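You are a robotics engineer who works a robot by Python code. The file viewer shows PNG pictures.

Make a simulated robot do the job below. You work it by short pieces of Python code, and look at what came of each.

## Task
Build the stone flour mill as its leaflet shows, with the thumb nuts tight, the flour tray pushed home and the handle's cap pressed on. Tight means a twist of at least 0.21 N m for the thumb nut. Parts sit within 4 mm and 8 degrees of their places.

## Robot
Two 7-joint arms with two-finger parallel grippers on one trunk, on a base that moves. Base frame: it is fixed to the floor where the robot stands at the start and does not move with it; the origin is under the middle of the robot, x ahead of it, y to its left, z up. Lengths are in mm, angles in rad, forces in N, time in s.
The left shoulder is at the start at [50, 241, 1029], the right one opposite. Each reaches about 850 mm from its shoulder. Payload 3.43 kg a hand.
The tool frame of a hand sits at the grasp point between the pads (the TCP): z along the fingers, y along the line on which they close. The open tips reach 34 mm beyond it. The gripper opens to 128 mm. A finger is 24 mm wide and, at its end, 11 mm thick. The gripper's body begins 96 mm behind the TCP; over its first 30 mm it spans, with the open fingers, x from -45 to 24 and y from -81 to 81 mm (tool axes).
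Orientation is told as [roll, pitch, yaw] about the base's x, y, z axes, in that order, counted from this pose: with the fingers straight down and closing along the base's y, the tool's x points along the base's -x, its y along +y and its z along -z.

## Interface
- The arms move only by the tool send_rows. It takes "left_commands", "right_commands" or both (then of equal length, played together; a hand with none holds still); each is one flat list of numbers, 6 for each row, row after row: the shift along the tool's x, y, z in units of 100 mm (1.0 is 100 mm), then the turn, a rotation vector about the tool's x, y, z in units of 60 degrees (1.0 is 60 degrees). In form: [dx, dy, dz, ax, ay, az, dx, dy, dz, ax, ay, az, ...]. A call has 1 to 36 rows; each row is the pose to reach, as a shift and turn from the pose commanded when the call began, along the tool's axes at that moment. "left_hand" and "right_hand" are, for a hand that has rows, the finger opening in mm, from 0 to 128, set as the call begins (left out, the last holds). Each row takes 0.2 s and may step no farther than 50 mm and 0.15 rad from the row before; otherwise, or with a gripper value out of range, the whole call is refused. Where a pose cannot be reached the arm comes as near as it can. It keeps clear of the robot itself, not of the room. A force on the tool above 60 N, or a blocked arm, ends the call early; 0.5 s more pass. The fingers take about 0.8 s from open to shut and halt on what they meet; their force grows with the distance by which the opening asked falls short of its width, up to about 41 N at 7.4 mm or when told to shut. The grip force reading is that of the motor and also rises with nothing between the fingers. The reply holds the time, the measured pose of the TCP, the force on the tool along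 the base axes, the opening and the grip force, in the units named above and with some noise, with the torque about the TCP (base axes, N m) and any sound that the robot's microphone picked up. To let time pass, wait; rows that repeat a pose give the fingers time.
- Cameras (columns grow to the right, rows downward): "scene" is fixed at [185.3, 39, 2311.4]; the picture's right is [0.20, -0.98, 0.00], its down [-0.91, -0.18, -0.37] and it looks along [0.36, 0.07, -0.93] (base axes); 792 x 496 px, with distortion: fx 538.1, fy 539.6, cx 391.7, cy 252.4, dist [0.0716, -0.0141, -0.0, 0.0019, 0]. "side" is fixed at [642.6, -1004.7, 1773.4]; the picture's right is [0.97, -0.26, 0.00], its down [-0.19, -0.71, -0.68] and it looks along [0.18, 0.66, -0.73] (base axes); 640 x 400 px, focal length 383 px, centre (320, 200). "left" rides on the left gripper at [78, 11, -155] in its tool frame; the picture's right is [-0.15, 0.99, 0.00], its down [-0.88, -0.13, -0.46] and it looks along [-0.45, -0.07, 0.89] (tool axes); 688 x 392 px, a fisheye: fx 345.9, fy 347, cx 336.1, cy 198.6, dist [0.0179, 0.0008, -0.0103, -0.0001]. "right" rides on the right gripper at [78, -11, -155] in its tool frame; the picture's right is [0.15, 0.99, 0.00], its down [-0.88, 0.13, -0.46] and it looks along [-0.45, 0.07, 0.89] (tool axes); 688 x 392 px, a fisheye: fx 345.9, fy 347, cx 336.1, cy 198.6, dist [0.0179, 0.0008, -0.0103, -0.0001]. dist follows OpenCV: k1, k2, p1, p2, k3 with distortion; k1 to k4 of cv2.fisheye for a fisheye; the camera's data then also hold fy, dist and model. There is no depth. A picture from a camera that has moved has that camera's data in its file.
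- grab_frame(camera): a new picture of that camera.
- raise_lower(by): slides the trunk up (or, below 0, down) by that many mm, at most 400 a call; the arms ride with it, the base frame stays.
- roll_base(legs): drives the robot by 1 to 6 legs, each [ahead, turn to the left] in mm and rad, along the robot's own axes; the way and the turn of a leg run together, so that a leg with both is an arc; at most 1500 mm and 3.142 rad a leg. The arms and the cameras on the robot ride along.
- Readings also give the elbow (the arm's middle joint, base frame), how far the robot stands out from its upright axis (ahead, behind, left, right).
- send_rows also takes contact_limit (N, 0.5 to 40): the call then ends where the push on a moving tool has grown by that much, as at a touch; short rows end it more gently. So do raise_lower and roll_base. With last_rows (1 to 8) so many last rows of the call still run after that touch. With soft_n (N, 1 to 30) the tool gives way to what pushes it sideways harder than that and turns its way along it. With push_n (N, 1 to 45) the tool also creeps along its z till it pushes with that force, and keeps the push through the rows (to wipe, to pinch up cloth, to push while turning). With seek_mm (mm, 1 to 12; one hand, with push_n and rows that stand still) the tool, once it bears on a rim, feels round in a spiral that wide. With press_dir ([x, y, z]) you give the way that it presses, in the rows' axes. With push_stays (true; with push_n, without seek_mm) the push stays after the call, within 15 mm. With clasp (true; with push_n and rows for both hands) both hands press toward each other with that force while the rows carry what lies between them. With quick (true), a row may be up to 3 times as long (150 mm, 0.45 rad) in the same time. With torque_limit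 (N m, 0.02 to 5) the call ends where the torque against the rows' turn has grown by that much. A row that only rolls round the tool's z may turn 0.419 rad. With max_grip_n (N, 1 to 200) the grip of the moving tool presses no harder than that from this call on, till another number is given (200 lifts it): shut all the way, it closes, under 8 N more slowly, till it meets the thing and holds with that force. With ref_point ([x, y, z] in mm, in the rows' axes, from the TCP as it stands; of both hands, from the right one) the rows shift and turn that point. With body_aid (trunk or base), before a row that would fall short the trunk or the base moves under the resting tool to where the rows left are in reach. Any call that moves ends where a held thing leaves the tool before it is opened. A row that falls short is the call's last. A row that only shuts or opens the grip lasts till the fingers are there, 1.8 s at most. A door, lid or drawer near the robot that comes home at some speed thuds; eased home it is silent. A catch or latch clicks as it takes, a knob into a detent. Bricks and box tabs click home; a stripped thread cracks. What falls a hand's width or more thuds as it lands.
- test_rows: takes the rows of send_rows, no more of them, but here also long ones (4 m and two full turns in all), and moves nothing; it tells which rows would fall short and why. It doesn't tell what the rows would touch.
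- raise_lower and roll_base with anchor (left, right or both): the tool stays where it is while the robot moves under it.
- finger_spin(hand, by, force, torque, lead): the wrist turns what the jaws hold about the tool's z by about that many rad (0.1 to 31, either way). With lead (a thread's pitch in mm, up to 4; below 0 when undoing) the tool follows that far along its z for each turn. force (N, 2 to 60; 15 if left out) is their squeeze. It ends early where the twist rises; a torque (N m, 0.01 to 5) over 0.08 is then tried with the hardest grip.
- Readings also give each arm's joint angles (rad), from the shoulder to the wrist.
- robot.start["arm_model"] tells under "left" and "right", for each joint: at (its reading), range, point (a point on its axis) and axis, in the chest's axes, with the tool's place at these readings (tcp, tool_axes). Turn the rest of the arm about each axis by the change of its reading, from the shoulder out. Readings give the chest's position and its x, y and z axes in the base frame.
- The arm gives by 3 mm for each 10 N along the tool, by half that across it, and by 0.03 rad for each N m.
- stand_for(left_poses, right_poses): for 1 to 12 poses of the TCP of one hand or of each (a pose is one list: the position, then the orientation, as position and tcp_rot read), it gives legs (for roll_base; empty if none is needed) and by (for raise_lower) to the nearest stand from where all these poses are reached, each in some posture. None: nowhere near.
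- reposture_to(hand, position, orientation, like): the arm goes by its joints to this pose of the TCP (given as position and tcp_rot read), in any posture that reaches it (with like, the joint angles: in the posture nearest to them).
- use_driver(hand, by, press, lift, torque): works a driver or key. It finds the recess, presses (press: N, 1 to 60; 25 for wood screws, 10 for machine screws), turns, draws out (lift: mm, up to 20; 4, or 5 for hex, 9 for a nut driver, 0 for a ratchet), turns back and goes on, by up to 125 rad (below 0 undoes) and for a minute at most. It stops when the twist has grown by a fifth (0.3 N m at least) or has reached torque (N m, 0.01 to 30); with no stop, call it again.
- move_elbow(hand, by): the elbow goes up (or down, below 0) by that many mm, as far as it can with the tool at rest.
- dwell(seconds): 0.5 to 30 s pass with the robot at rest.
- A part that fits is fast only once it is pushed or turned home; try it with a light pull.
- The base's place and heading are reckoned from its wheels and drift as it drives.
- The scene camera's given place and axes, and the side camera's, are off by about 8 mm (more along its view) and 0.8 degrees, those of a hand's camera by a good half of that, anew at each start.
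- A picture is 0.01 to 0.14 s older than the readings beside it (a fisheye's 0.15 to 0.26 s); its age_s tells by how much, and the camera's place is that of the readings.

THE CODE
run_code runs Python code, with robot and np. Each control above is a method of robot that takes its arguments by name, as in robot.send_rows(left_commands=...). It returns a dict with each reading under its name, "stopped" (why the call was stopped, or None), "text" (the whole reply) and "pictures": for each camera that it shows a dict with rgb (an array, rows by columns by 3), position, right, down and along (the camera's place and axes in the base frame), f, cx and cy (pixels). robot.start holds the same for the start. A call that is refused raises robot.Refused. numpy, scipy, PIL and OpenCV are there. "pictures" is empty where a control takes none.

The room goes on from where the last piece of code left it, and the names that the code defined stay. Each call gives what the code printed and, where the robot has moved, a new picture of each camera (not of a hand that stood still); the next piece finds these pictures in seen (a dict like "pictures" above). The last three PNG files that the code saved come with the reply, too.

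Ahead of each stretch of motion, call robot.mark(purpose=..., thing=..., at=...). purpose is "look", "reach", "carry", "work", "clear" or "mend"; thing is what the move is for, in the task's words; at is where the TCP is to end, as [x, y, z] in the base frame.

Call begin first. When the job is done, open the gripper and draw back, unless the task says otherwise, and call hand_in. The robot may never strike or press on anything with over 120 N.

Request:
begin()

```text
The code runs in /workdir/runs/start0.
time: 0.0
left_position: [484.7, 152.5, 1110.9]
left_tcp_rot: [-0.002, -0.002, 0.0]
left_contact_force: [-1.5, 0.5, -0.5]
left_torque: [-0.02, 0.02, 0.0]
left_finger_gap: 127.9
left_grip_force: 0.0
left_joint angles: [2.231, 0.363, -1.627, 1.073, -1.089, 2.011, -2.34]
left_elbow: [285.9, 330.5, 1209.1]
right_position: [410.8, -161.6, 1056.3]
right_tcp_rot: [0.0, 0.0, 0.0]
right_contact_force: [-0.2, 0.8, 0.3]
right_torque: [0.02, 0.0, -0.04]
right_finger_gap: 127.8
right_grip_force: 0.1
right_joint angles: [2.053, 0.595, -1.361, 1.604, -1.117, 2.011, -1.986]
right_elbow: [283.9, -397.3, 1158.1]
trunk travel left (down, up): [-200.0, 201.0]
robot x, y, heading: [-1.5, -1.1, -0.004]
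stands out: [532.0, 280.0, 397.0, 466.0]
chest position: [0.8, -0.5, 1029.3]
chest axes: [[1.0, 0.0, 0.0], [0.0, 1.0, 0.0], [0.0, 0.0, 1.0]]
at 0 s; pictures: scene, right, left, side
```

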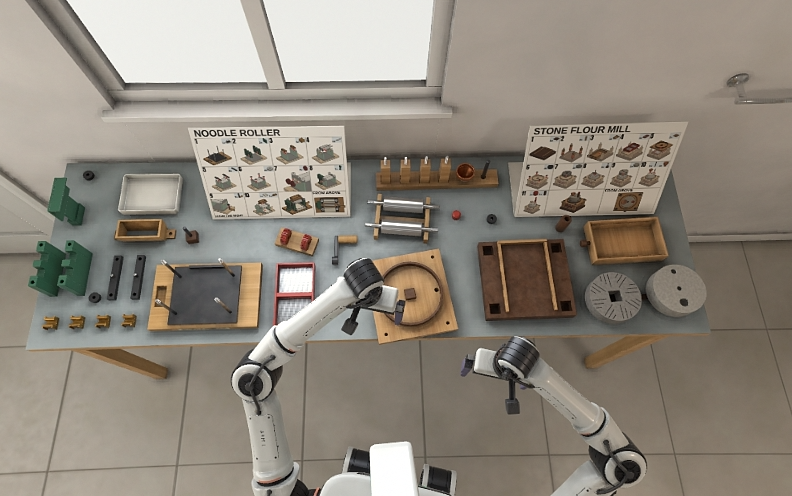

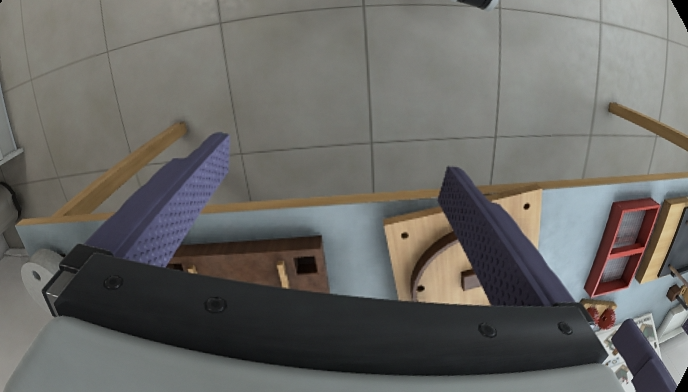

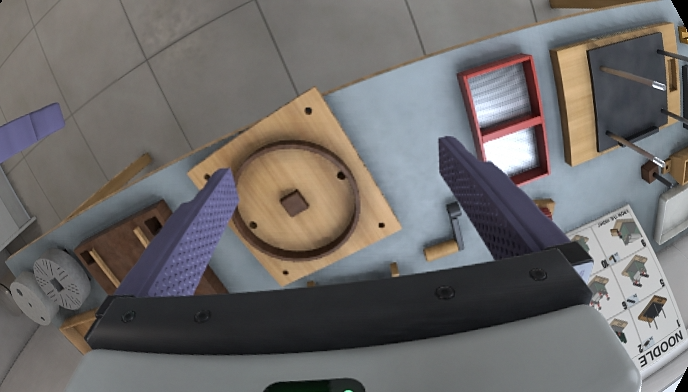

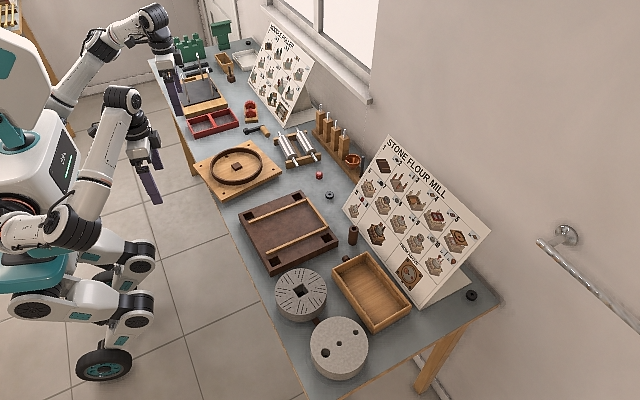

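```python
import cv2, os
from PIL import Image
print(robot.start.keys())
for k,v in robot.start['pictures'].items():
    print(k,{a:(b if a!='rgb' else b.shape) for a,b in v.items()})
def crop(img,x0,y0,x1,y1,s,name):
    c=img[y0:y1,x0:x1]
    c=cv2.resize(c,None,fx=s,fy=s,interpolation=cv2.INTER_CUBIC)
    Image.fromarray(c).save(name)
P=robot.start['pictures']
crop(P['scene']['rgb'],500,110,700,230,6,'a.png')
crop(P['side']['rgb'],330,125,500,320,6,'b.png')
crop(P['scene']['rgb'],340,140,720,350,4,'c.png')
print(robot.start['arm_model'])
```

```text
dict_keys(['stopped', 'text', 'time', 'left_position', 'left_tcp_rot', 'left_contact_force', 'left_torque', 'left_finger_gap', 'left_grip_force', 'left_joint angles', 'left_elbow', 'right_position', 'right_tcp_rot', 'right_contact_force', 'right_torque', 'right_finger_gap', 'right_grip_force', 'right_joint angles', 'right_elbow', 'trunk travel left (down, up)', 'robot x, y, heading', 'stands out', 'chest position', 'chest axes', 'pictures', 'arm_model'])
scene {'position': array([ 185.3,   39. , 2311.4]), 'right': array([ 0.1964, -0.9805,  0.    ]), 'down': array([-0.9126, -0.1828, -0.3657]), 'along': array([ 0.3586,  0.0718, -0.9307]), 'f': 538.1, 'cx': 391.7, 'cy': 252.4, 'fy': 539.6, 'dist': array([ 0.0716, -0.0141, -0.    ,  0.0019,  0.    ]), 'model': 'radial', 'age_s': 0.09, 'rgb': (496, 792, 3)}
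right {'position': array([ 330.8, -172.6, 1210.9]), 'right': array([-1.474e-01,  9.891e-01, -8.000e-04]), 'down': array([0.8801, 0.1316, 0.4561]), 'along': array([ 0.4512,  0.0665, -0.8899]), 'f': 345.9, 'cx': 336.1, 'cy': 198.6, 'fy': 347.0, 'dist': array([ 0.0179,  0.0008, -0.0103, -0.0001]), 'model': 'fisheye', 'age_s': 0.205, 'rgb': (392, 688, 3)}
left {'position': array([ 406.8,  164.3, 1264.4]), 'right': array([0.1454, 0.9894, 0.0015]), 'down': array([ 0.8796, -0.13  ,  0.4577]), 'along': array([ 0.453 , -0.0652, -0.8891]), 'f': 345.9, 'cx': 336.1, 'cy': 198.6, 'fy': 347.0, 'dist': array([ 0.0179,  0.0008, -0.0103, -0.0001]), 'model': 'fisheye', 'age_s': 0.189, 'rgb': (392, 688, 3)}
side {'position': array([  642.6, -1004.7,  1773.4]), 'right': array([ 0.9661, -0.258 ,  0.    ]), 'down': array([-0.1893, -0.7089, -0.6794]), 'along': array([ 0.1753,  0.6564, -0.7337]), 'f': 383.1, 'cx': 320.0, 'cy': 200.0, 'age_s': 0.099, 'rgb': (400, 640, 3)}
{'left': {'at': [2.23018, 0.3632, -1.62612, 1.07285, -1.08961, 2.00992, -2.33996], 'range': [[-1.15192, 2.96706], [-0.40143, 2.56563], [-2.56563, 2.56563], [0.03491, 2.51327], [-2.86234, 2.86234], [-2.00713, 2.00713], [-3.00197, 3.00197]], 'point': [[50.0, 176.8, 0.0], [50.0, 241.2, 0.0], [118.7, 274.2, 53.3], [285.3, 332.6, 181.0], [355.7, 285.3, 230.3], [484.0, 152.7, 317.2], [484.1, 152.7, 262.2]], 'axis': [[0.0, -1.0, 0.0], [-0.6126, 0.0, 0.7904], [-0.7388, -0.3552, -0.5727], [0.5962, 0.0517, -0.8012], [-0.629, 0.6503, -0.426], [0.7182, 0.6958, 0.0017], [-0.0019, -0.0005, 1.0]], 'slides': [False, False, False, False, False, False, False], 'tcp': [484.4, 152.8, 81.2], 'tool_axes': [[-1.0, -0.0003, -0.0019], [-0.0003, 1.0, 0.0005], [0.0019, 0.0005, -1.0]]}, 'right': {'at': [2.05181, 0.59586, -1.36171, 1.60448, -1.11631, 2.00992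, -1.98671], 'range': [[-1.15192, 2.96706], [-0.40143, 2.56563], [-2.56563, 2.56563], [0.03491, 2.51327], [-2.86234, 2.86234], [-2.00713, 2.00713], [-3.00197, 3.00197]], 'point': [[50.0, -176.7, 0.0], [50.0, -241.1, 0.0], [118.2, -293.3, 35.6], [285.3, -398.9, 127.5], [335.3, -330.1, 176.2], [409.9, -161.2, 262.9], [409.9, -161.2, 207.9]], 'axis': [[0.0, -1.0, 0.0], [0.4627, 0.0, -0.8865], [0.7337, -0.5612, 0.383], [-0.5559, -0.1718, 0.8133], [0.3657, 0.8281, 0.4248], [-0.9148, 0.404, -0.0002], [0.0, -0.0004, -1.0]], 'slides': [False, False, False, False, False, False, False], 'tcp': [409.9, -161.3, 26.9], 'tool_axes': [[-1.0, 0.0, 0.0], [0.0, 1.0, -0.0004], [0.0, -0.0004, -1.0]]}}
at 0 s; pictures: a.png, b.png, c.png
```

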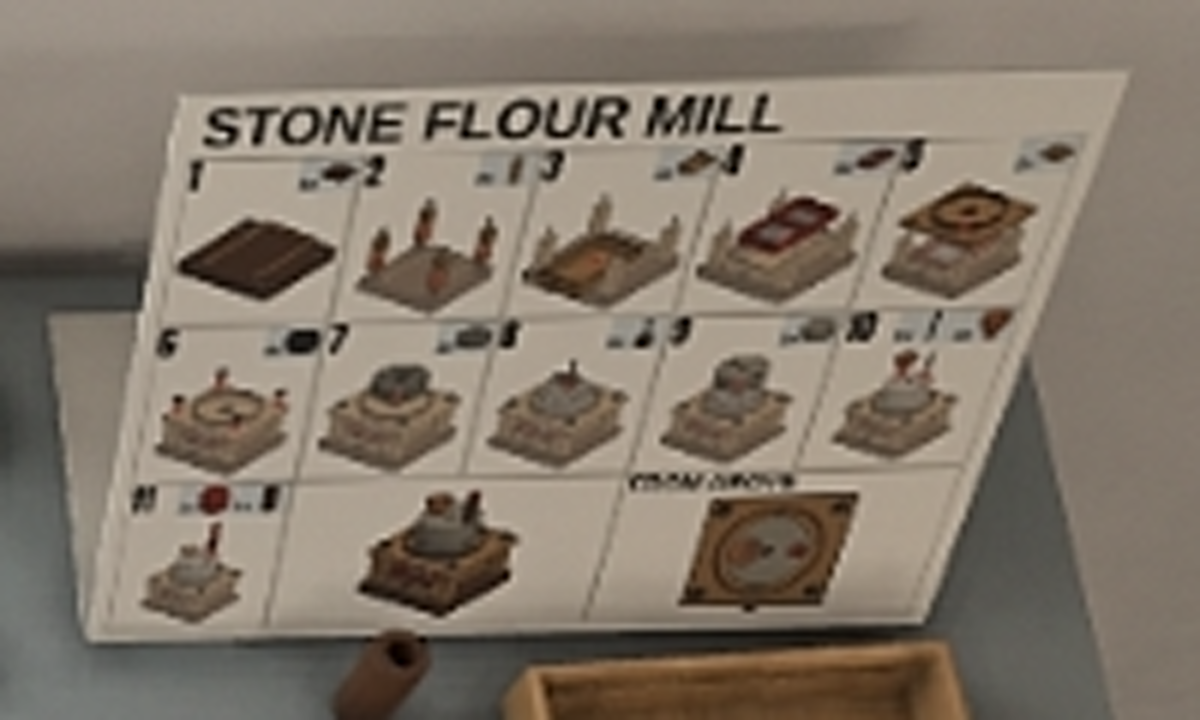

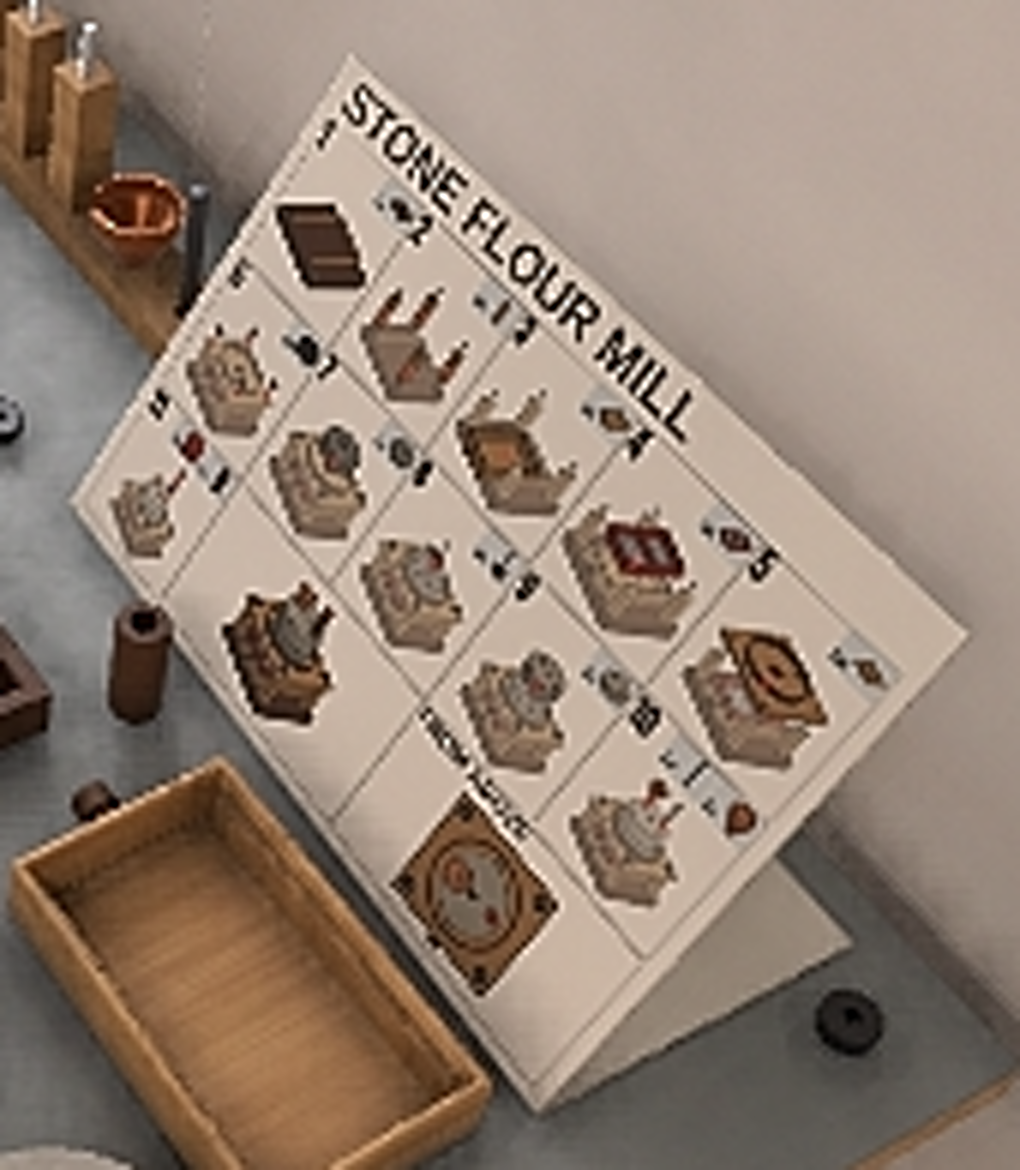

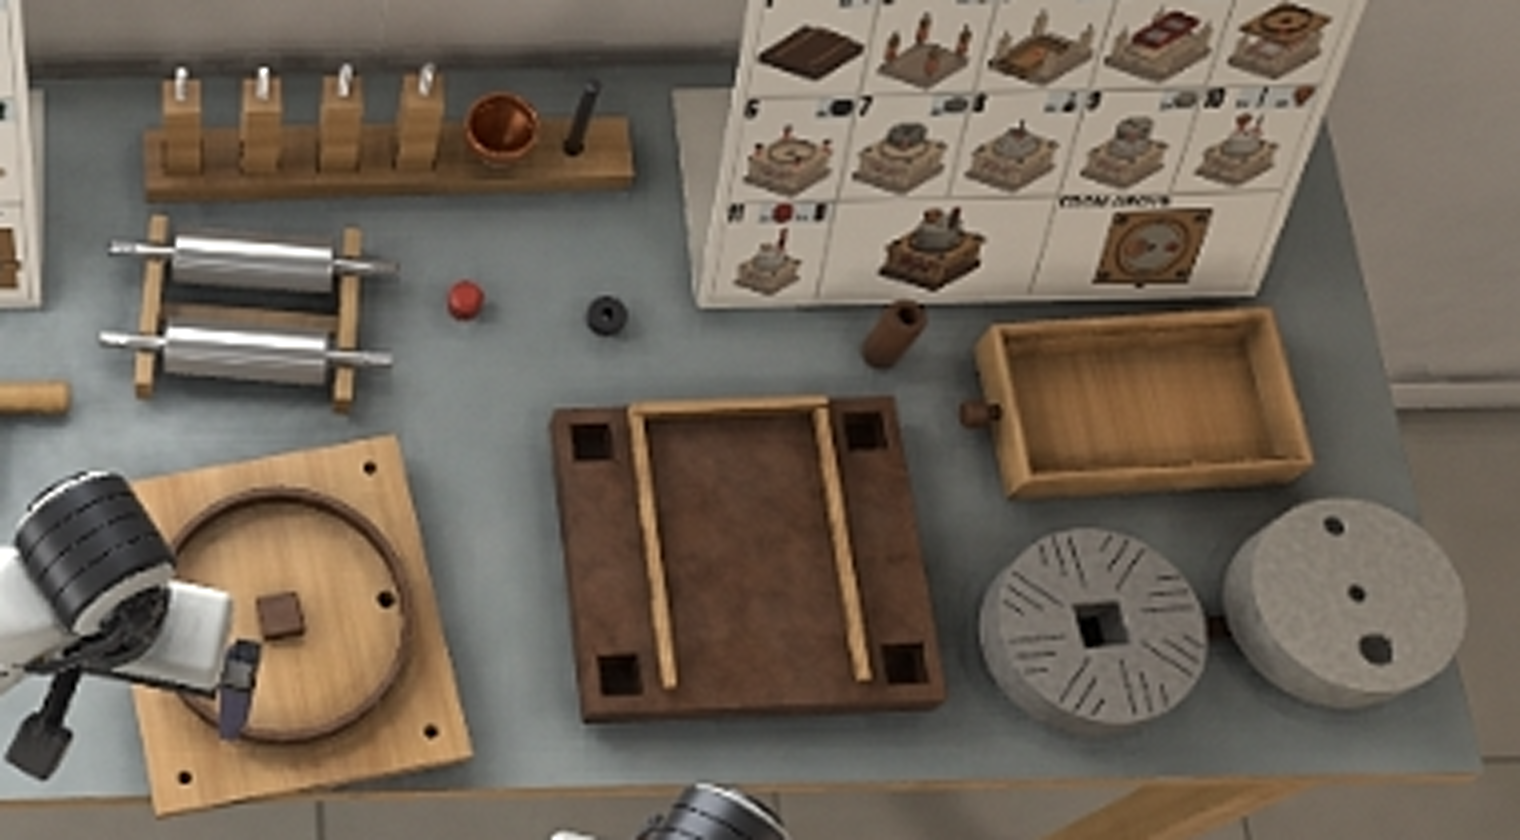

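```python
def avg(cam,n=8):
    L=[]
    for i in range(n):
        r=robot.grab_frame(camera=cam)
        p=r['pictures'][cam]
        L.append(p['rgb'].astype(np.float32))
    p=dict(p); p['rgb']=np.clip(np.mean(L,0)+0.5,0,255).astype(np.uint8)
    return p,r
S0,r=avg('scene',12); D0,r=avg('side',12)
print(r['text'])
crop(S0['rgb'],20,110,380,350,4,'a.png')
crop(S0['rgb'],360,110,720,350,4,'b.png')
crop(D0['rgb'],140,20,500,400,4,'c.png')
```

```text
taken
at 0 s; pictures: a.png, b.png, c.png
```

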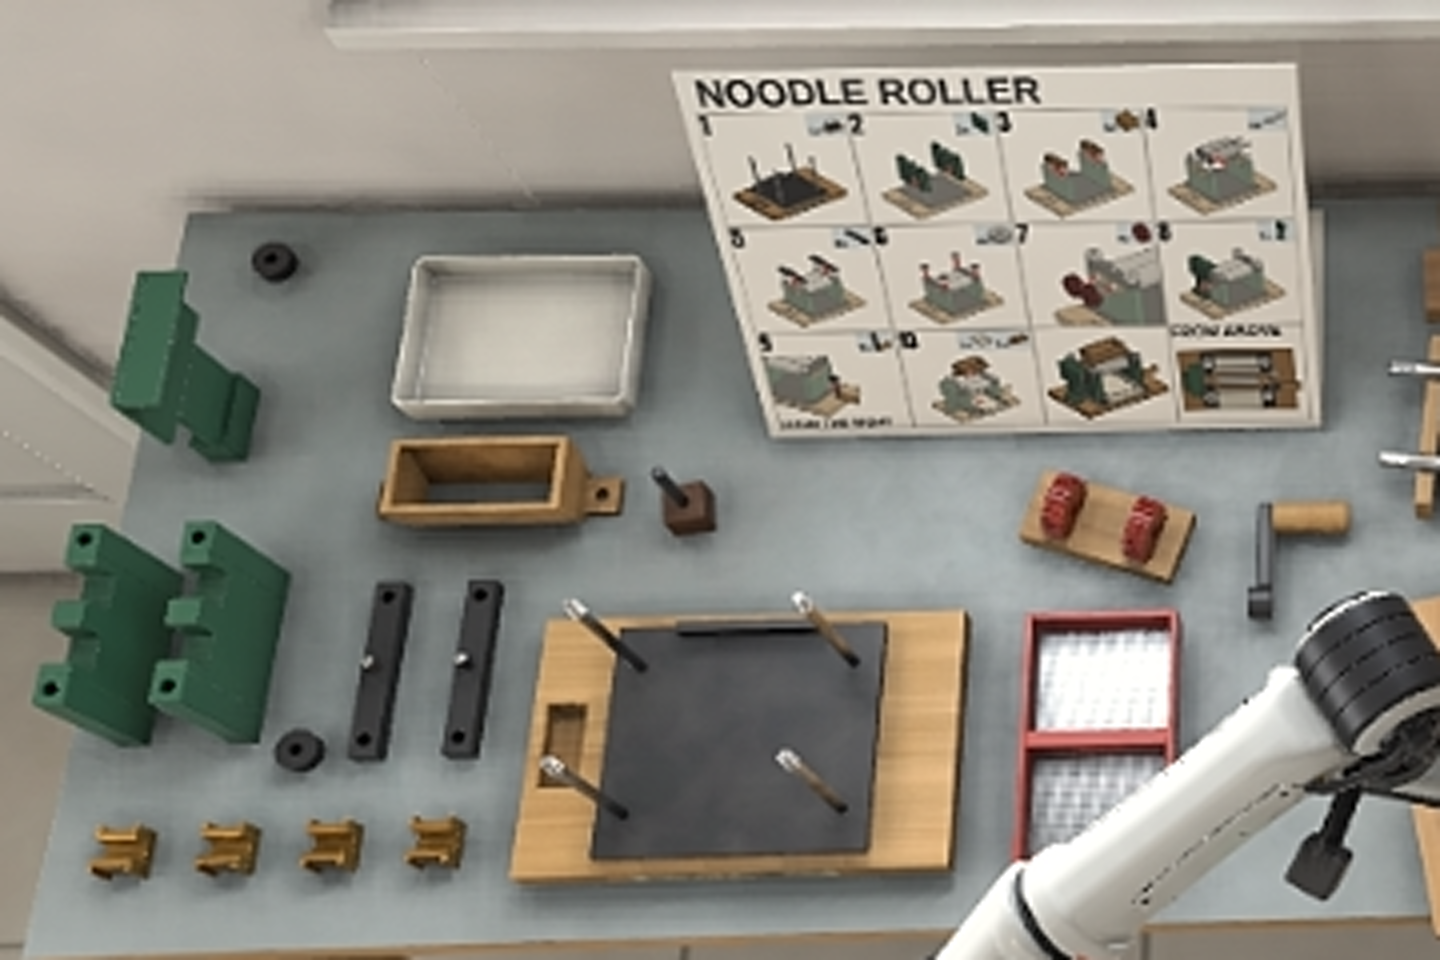

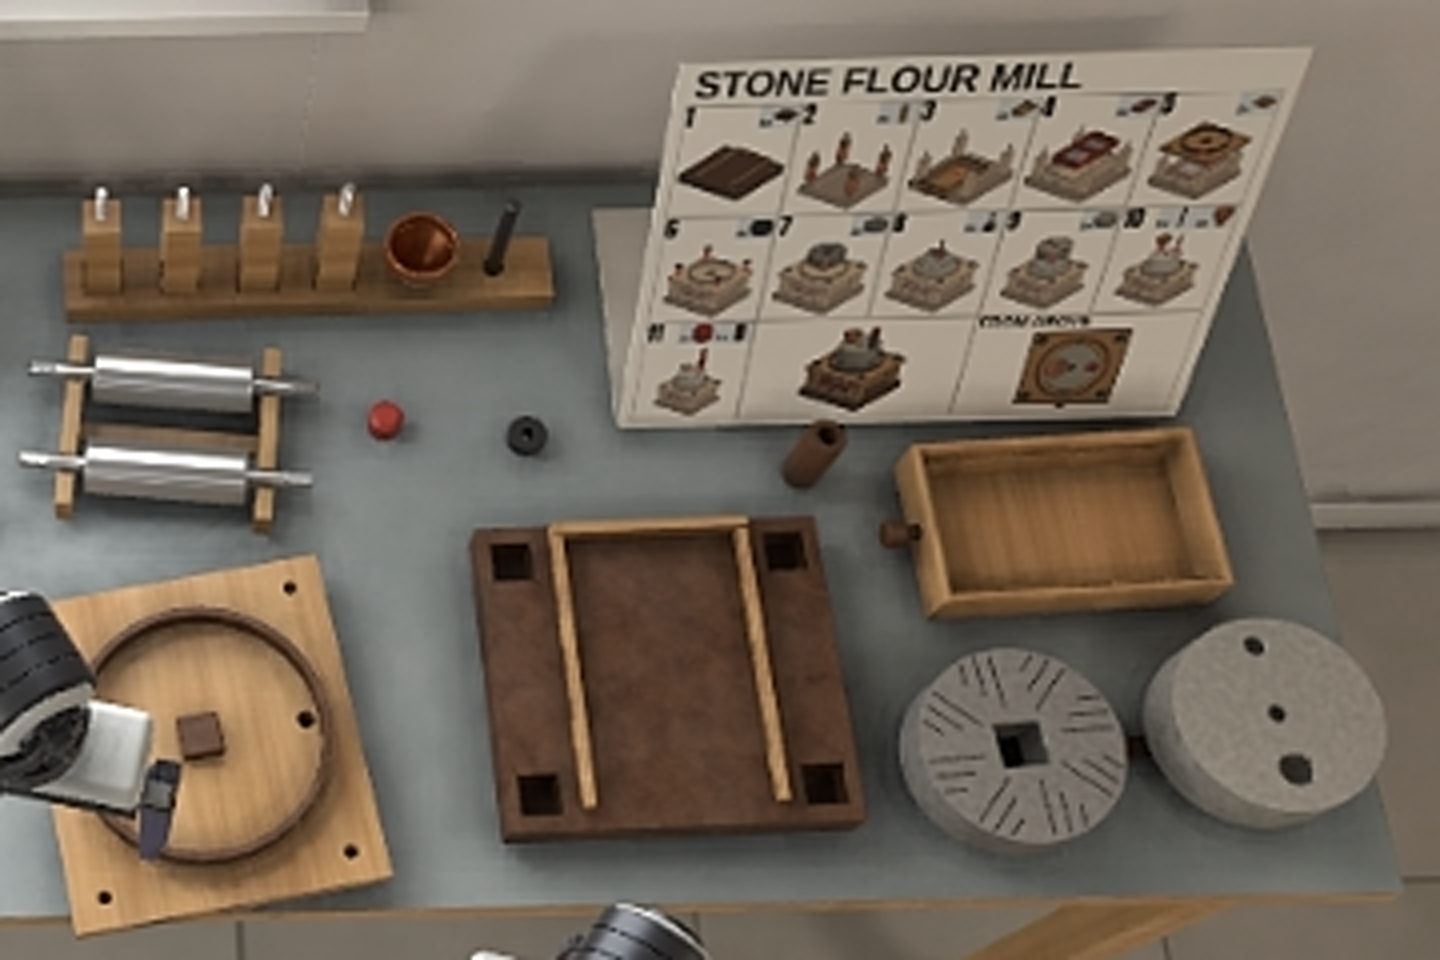

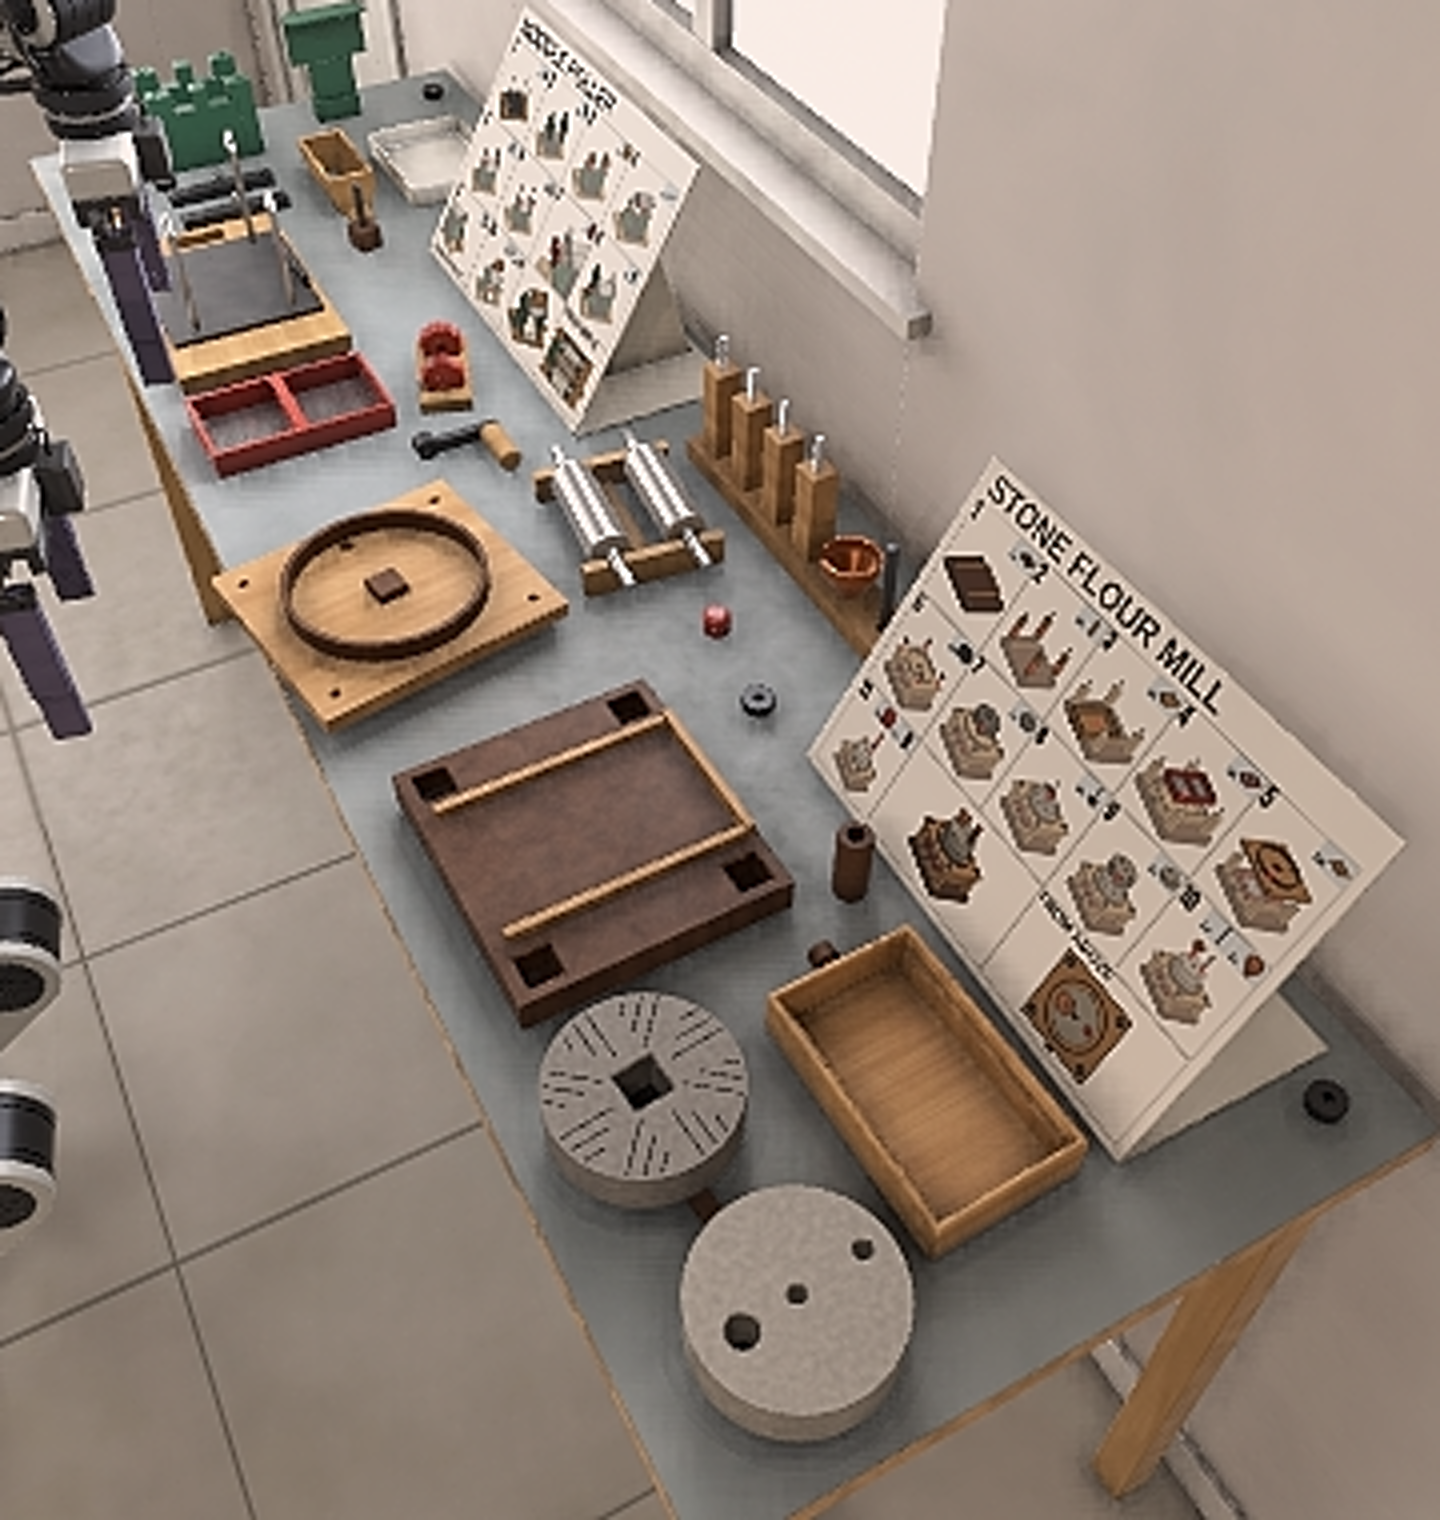

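```python
from scipy.spatial.transform import Rotation as Rot
from scipy.optimize import least_squares
np.set_printoptions(precision=1,suppress=True,linewidth=160)
def camR(p): return np.array([p['right'],p['down'],p['along']],float).T
def Kof(p): return np.array([[p['f'],0,p['cx']],[0,p.get('fy',p['f']),p['cy']],[0,0,1.]])
def ray(p,u,v):
    K=Kof(p); pt=np.array([[[u,v]]],float)
    m=p.get('model')
    if m=='fisheye':
        xd=(u-K[0,2])/K[0,0]; yd=(v-K[1,2])/K[1,1]; td=np.hypot(xd,yd); k=p['dist']; t=td
        for i in range(20):
            f=t*(1+k[0]*t**2+k[1]*t**4+k[2]*t**6+k[3]*t**8)-td
            t-=f/(1+3*k[0]*t**2+5*k[1]*t**4+7*k[2]*t**6+9*k[3]*t**8)
        d=np.array([np.sin(t)*xd/max(td,1e-9),np.sin(t)*yd/max(td,1e-9),np.cos(t)])
    elif m=='radial':
        x=cv2.undistortPoints(pt,K,np.array(p['dist'],float))[0,0]; d=np.array([x[0],x[1],1.])
    else:
        d=np.array([(u-K[0,2])/K[0,0],(v-K[1,2])/K[1,1],1.])
    d=camR(p)@d
    return np.array(p['position'],float),d/np.linalg.norm(d)
def proj(p,X):
    X=np.atleast_2d(np.array(X,float)); c=(X-p['position'])@camR(p); K=Kof(p); m=p.get('model')
    if m=='fisheye':
        r=np.hypot(c[:,0],c[:,1]); t=np.arctan2(r,c[:,2]); k=p['dist']
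        td=t*(1+k[0]*t**2+k[1]*t**4+k[2]*t**6+k[3]*t**8); s=td/np.maximum(r,1e-9)
        x=c[:,0]*s; y=c[:,1]*s
    else:
        x=c[:,0]/c[:,2]; y=c[:,1]/c[:,2]
        if m=='radial':
            k1,k2,p1,p2,k3=p['dist']; r2=x*x+y*y; g=1+k1*r2+k2*r2**2+k3*r2**3
            x,y=x*g+2*p1*x*y+p2*(r2+2*x*x), y*g+p1*(r2+2*y*y)+2*p2*x*y
    return np.stack([K[0,0]*x+K[0,2],K[1,1]*y+K[1,2]],1)
def onz(p,u,v,z):
    o,d=ray(p,u,v); return o+d*(z-o[2])/d[2]
def tri(*obs):
    A=np.zeros((3,3)); b=np.zeros(3); R=[]
    for p,u,v in obs:
        o,d=ray(p,u,v); M=np.eye(3)-np.outer(d,d); A+=M; b+=M@o; R.append((M,o))
    X=np.linalg.solve(A,b)
    return X,[round(float(np.linalg.norm(M@(X-o))),1) for M,o in R]
def uc(x0,y0,s):  # crop coordinates to picture coordinates
    return lambda a,b:(x0+(a+0.5)/s-0.5,y0+(b+0.5)/s-0.5)
sa=uc(20,110,4); sb=uc(360,110,4); dc=uc(140,20,4)
pairs={'baseFL':(sb(472,531),dc(643,680)),'baseFR':(sb(815,517),dc(793,878)),'baseNR':(sb(865,820),dc(524,1003)),'baseNL':(sb(504,833),dc(392,777)),
'sockFL':(sb(511,562),dc(629,706)),'sockFR':(sb(785,551),dc(748,871)),'sockNR':(sb(825,784),dc(540,967)),'sockNL':(sb(539,794),dc(434,783)),
'deckhFR':(sb(290,587),dc(533,598)),'deckhNR':(sb(351,852),dc(335,693)),'deckhNL':(sb(105,897),dc(243,583)),'boss':(sb(200,733),dc(385,581)),
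'cap':(sb(385,418),dc(716,619)),'nut1':(sb(527,433),dc(758,697)),'grip':(sb(828,433),dc(855,833)),
'run c':(sb(1277,713),dc(797,1294)),'run s':(sb(1254,646),dc(862,1249)),'run b':(sb(1296,769),dc(742,1331)),'bed':(sb(1021,744),dc(642,1081)),
'post1':(sb(101,190),dc(723,338)),'post2':(sb(183,189),dc(753,370)),'post3':(sb(266,187),dc(785,402)),'post4':(sb(348,186),dc(819,438)),'hopper':(sb(422,246),dc(851,557)),'pin':(sb(513,203),dc(892,548)),
'trayFL':(sb(912,444),dc(908,926)),'trayFR':(sb(1192,428),dc(1087,1143)),'trayNR':(sb(1234,594),dc(935,1232)),'trayNL':(sb(935,610),dc(768,996)),
'spindle':(sa(659,472),dc(357,188)),'nutL':(sa(273,259),dc(433,89)),'sieveFR':(sa(1180,613),dc(395,403)),'sieveFL':(sa(1027,614),dc(356,353)),
'leafTL':(sb(680,64),dc(995,457)),'leafTR':(sb(1313,46),dc(1407,843)),'leafBR':(sb(1177,415),dc(1120,1160)),'leafBL':(sb(618,427),dc(807,757)),
'tabFL':(sa(189,213),dc(446,68)),
}
for k,(a,b) in pairs.items():
    print(k,*tri((S0,*a),(D0,*b)))
```

```text
baseFL [825.1 -92.6 832.6] [10.6, 10.6]
baseFR [ 884.7 -335.3  839.2] [8.2, 8.2]
baseNR [ 666.3 -389.6  834. ] [6.6, 6.6]
baseNL [ 603.5 -147.1  831.7] [10.6, 10.6]
sockFL [ 805.4 -123.5  836.4] [9.9, 9.9]
sockFR [ 854.6 -317.4  835.9] [8.7, 8.7]
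sockNR [ 684.8 -361.2  833.7] [8.7, 8.7]
sockNL [ 635.2 -166.6  836.4] [10.2, 10.2]
deckhFR [752.6  31.3 836.2] [11.6, 11.6]
deckhNR [567.7 -44.1 836.1] [10.4, 10.4]
deckhNL [501.  117.2 837.6] [11.9, 11.9]
boss [626.5  74.6 848.3] [11.8, 11.8]
cap [911.2 -15.9 814.8] [11.7, 11.7]
nut1 [ 919.7 -123.1  816.9] [10.7, 10.7]
grip [ 935.  -330.2  872.8] [9.7, 9.7]
run c [ 790.6 -650.8  858.1] [7.3, 7.3]
run s [ 837.3 -634.6  858.8] [7.0, 7.0]
run b [ 752.5 -663.6  858. ] [7.3, 7.3]
bed [ 733.3 -483.8  855.7] [8.2, 8.2]
post1 [981.1 219.1 953.4] [12.5, 12.5]
post2 [994.3 161.3 952.8] [12.2, 12.2]
post3 [1007.5  102.8  954.2] [11.5, 11.5]
post4 [1021.4   44.9  952.6] [11.0, 11.0]
hopper [1036.1  -18.5  863.4] [11.0, 11.0]
pin [1050.6  -76.4  919.5] [11.5, 11.5]
trayFL [ 955.5 -399.5  839.7] [9.6, 9.6]
trayFR [1009.2 -596.5  840.3] [7.7, 7.7]
trayNR [ 886.9 -629.2  839. ] [4.0, 4.0]
trayNL [ 835.8 -427.4  830.3] [5.1, 5.1]
spindle [677.6 744.5 880.2] [16.2, 16.2]
nutL [ 810.1 1118.9  818.5] [18.0, 18.0]
sieveFR [666.6 364.  834.7] [11.0, 11.0]
sieveFL [640.3 471.7 833.4] [15.1, 15.1]
leafTL [1088.4 -158.7 1067.1] [8.5, 8.5]
leafTR [1183.  -566.1 1064.9] [5.9, 5.9]
leafBR [1037.7 -599.8  807. ] [7.0, 7.0]
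leafBL [ 943.6 -191.5  806.1] [10.7, 10.7]
tabFL [ 839.  1203.3  808.6] [18.5, 18.5]
at 0 s; pictures: none, as the robot has not moved
```

```python
L0,r=avg('left',10); R0,r=avg('right',10)
print({k:v for k,v in r.items() if k!='pictures'})
crop(L0['rgb'],0,0,688,392,2.3,'a.png')
crop(R0['rgb'],0,0,688,392,2.3,'b.png')
crop(D0['rgb'],0,0,260,400,4,'c.png')
```

```text
{'stopped': None, 'text': 'taken', 'taken': ''}
at 0 s; pictures: a.png, b.png, c.png
```

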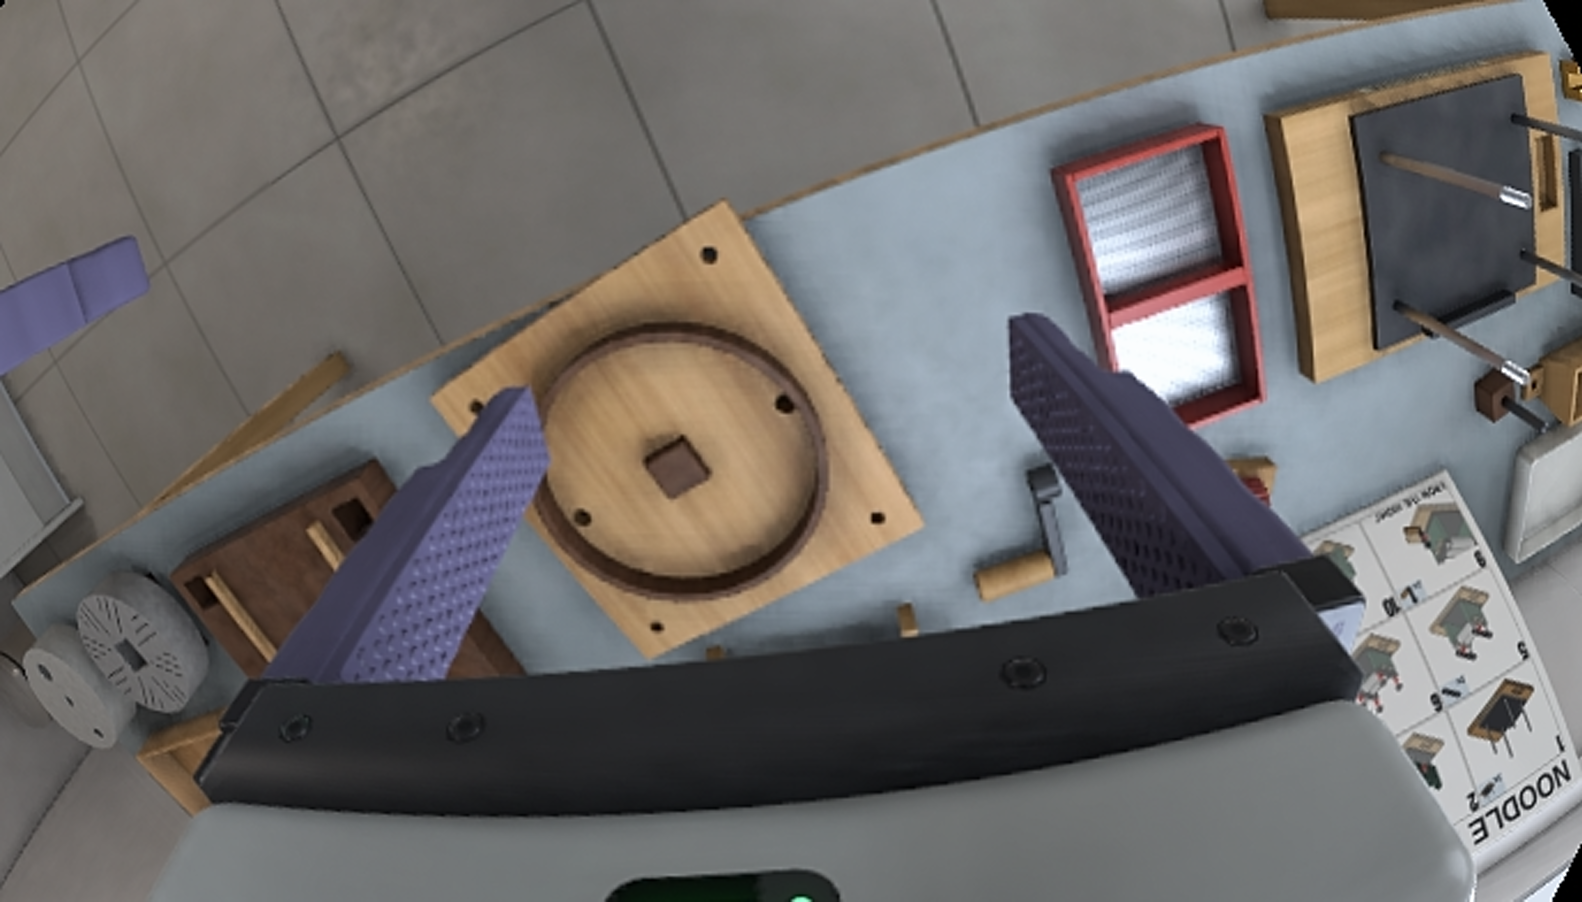

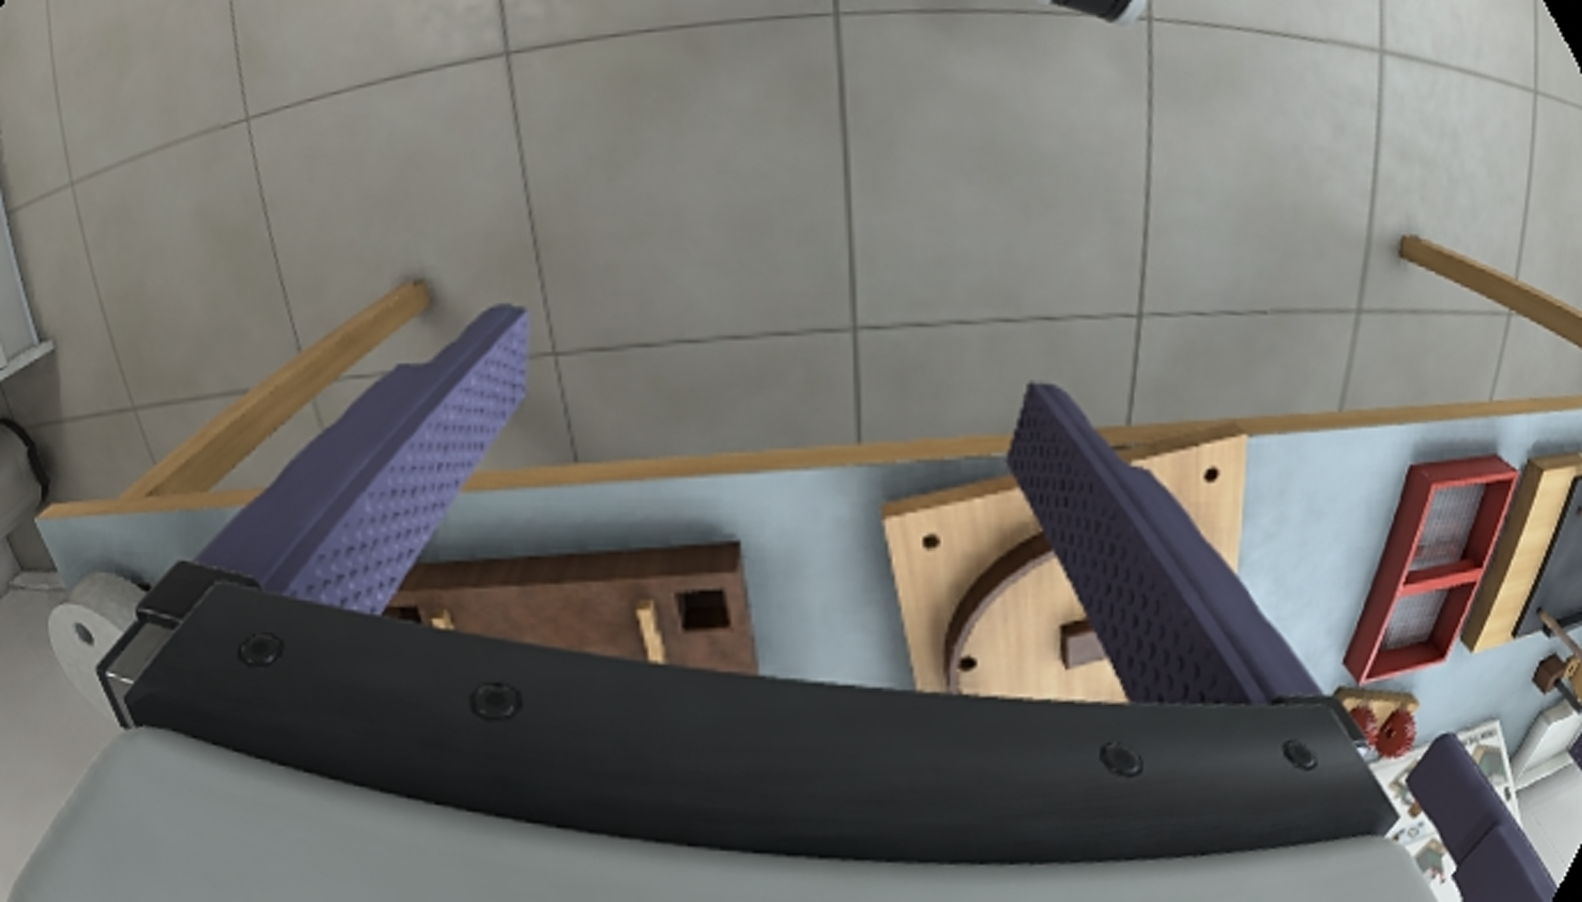

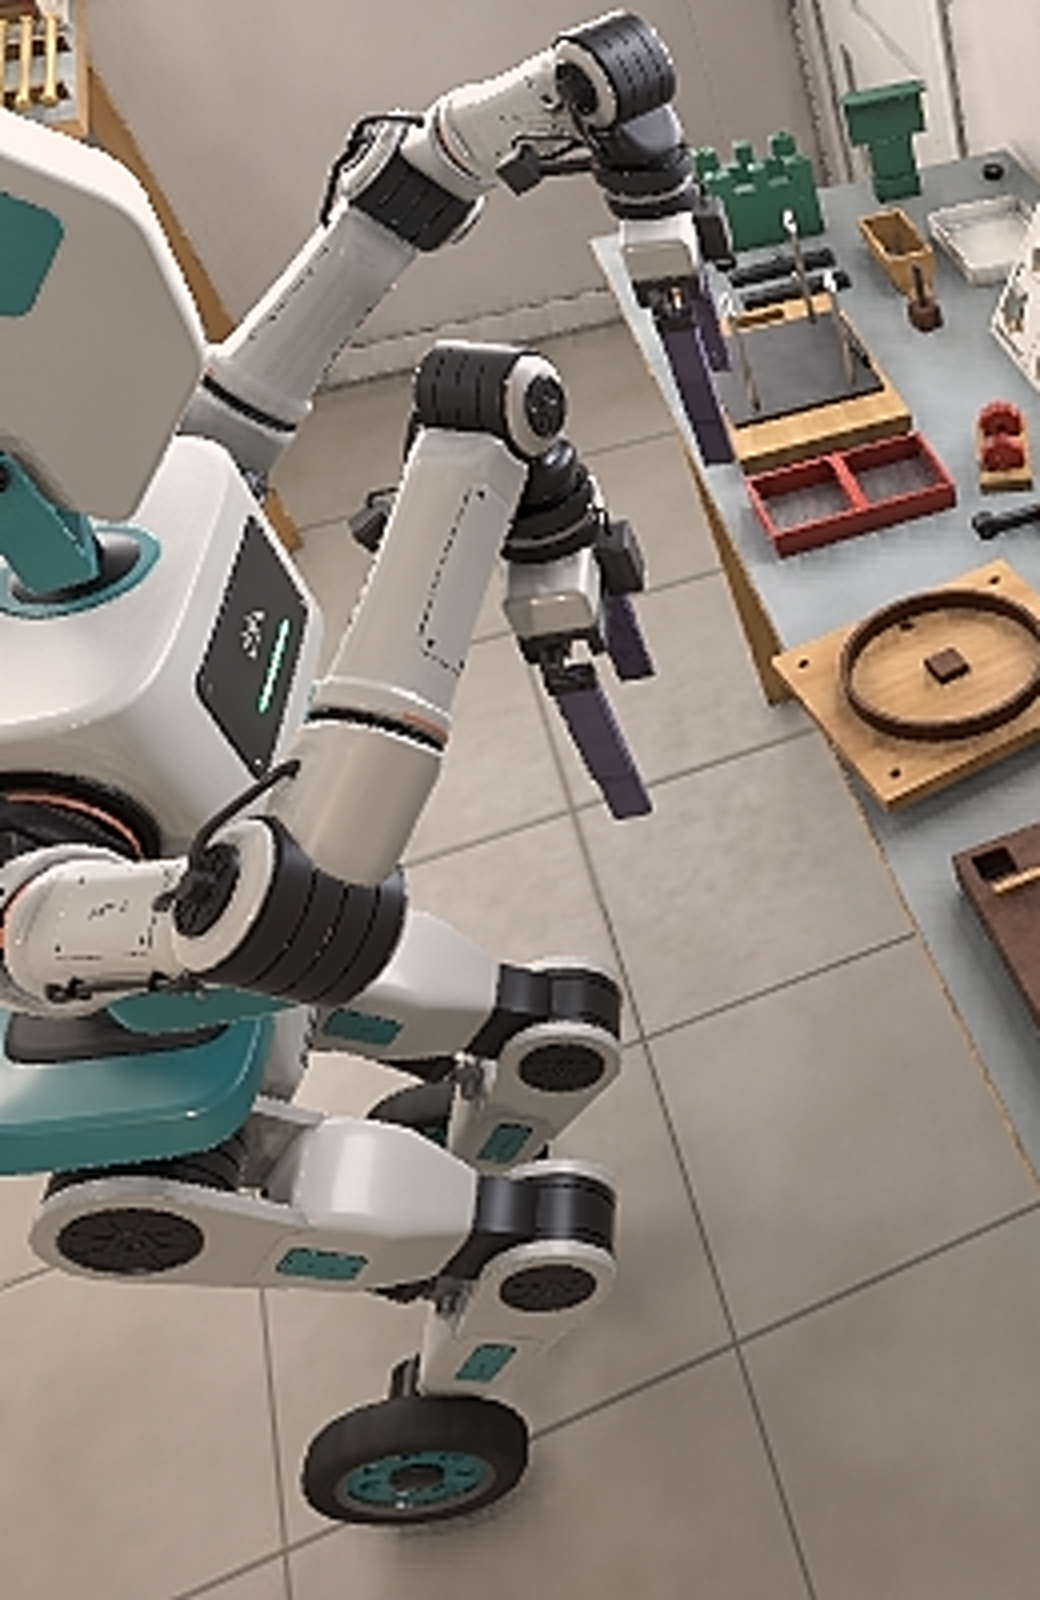

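```python
RZ=np.diag([-1.,1,-1])
def rpy2R(a): return Rot.from_euler('xyz',a).as_matrix()@RZ
def R2rpy(R): return Rot.from_matrix(R@RZ).as_euler('xyz')
st=robot.start
def pose(r,h): return np.array(r[h+'_position'],float),rpy2R(r[h+'_tcp_rot'])
def tipcorners(T,g=128):
    p,R=T
    return np.array([p+R@np.array([sx*12,sy*(g/2+e),34]) for sy in(-1,1) for e in (0,11) for sx in(-1,1)])
def view(p,box,s,name=None,pts=None,lines=None,grid=False,gain=1.0,gamma=1.0):
    x0,y0,x1,y1=[int(round(b)) for b in box]; H,W=p['rgb'].shape[:2]
    pad=200; im=cv2.copyMakeBorder(p['rgb'],pad,pad,pad,pad,cv2.BORDER_CONSTANT)
    c=im[y0+pad:y1+pad,x0+pad:x1+pad]
    if gain!=1 or gamma!=1: c=np.clip(255*((c/255.)*gain)**gamma,0,255).astype(np.uint8)
    c=np.ascontiguousarray(cv2.resize(c,None,fx=s,fy=s,interpolation=cv2.INTER_CUBIC))
    tc=lambda q:((q[0]-x0+0.5)*s-0.5,(q[1]-y0+0.5)*s-0.5)
    if pts is not None:
        for q in proj(p,pts):
            a,b=tc(q)
            if abs(a)<1e4 and abs(b)<1e4: cv2.drawMarker(c,(int(round(a)),int(round(b))),(0,255,0),cv2.MARKER_CROSS,9,1)
    if lines is not None:
        for Ln in lines:
            Ln=np.array(Ln,float); 
            if len(Ln)<12: Ln=np.concatenate([np.linspace(Ln[i],Ln[i+1],8) for i in range(len(Ln)-1)])
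            q=np.array([tc(x) for x in proj(p,Ln)])
            if np.abs(q).max()<1e4: cv2.polylines(c,[np.round(q*16).astype(np.int32)],False,(0,255,0),1,cv2.LINE_AA,4)
    if name: Image.fromarray(c).save(name)
    return c
TL,TR=pose(st,'left'),pose(st,'right')
tips=np.vstack([tipcorners(TL),tipcorners(TR)])
def tile(ims,name,cols=2):
    h=max(i.shape[0] for i in ims); w=max(i.shape[1] for i in ims); rows=(len(ims)+cols-1)//cols
    o=np.zeros((h*rows,w*cols,3),np.uint8)
    for k,i in enumerate(ims): o[(k//cols)*h:(k//cols)*h+i.shape[0],(k%cols)*w:(k%cols)*w+i.shape[1]]=i
    Image.fromarray(o).save(name)
tile([view(L0,(190,150,260,220),10,pts=tips),view(L0,(420,120,490,190),10,pts=tips),view(R0,(180,115,250,185),10,pts=tips),view(R0,(420,150,490,220),10,pts=tips)],'a.png')
tile([view(D0,(135,150,195,220),10,pts=tips),view(D0,(155,65,215,135),10,pts=tips),view(S0,(380,280,440,340),10,pts=tips),view(S0,(445,340,505,400),10,pts=tips)],'b.png')
tile([view(L0,(10,80,80,150),10,pts=tips),view(R0,(600,300,670,370),10,pts=tips)],'c.png')
for h,T,p in(('l',TL,L0),('r',TR,R0)):
    print(T[1].T@(p['position']-T[0])); print(np.round(T[1].T@camR(p),4).tolist())
```

```text
[  77.6   11.5 -153.7]
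[[-0.1454, -0.8805, -0.4512], [0.9894, -0.1309, -0.0634], [-0.0032, -0.4557, 0.8901]]
[  80.   -11.  -154.6]
[[0.1474, -0.8801, -0.4512], [0.9891, 0.1316, 0.0665], [0.0008, -0.4561, 0.8899]]
at 0 s; pictures: a.png, b.png, c.png
```

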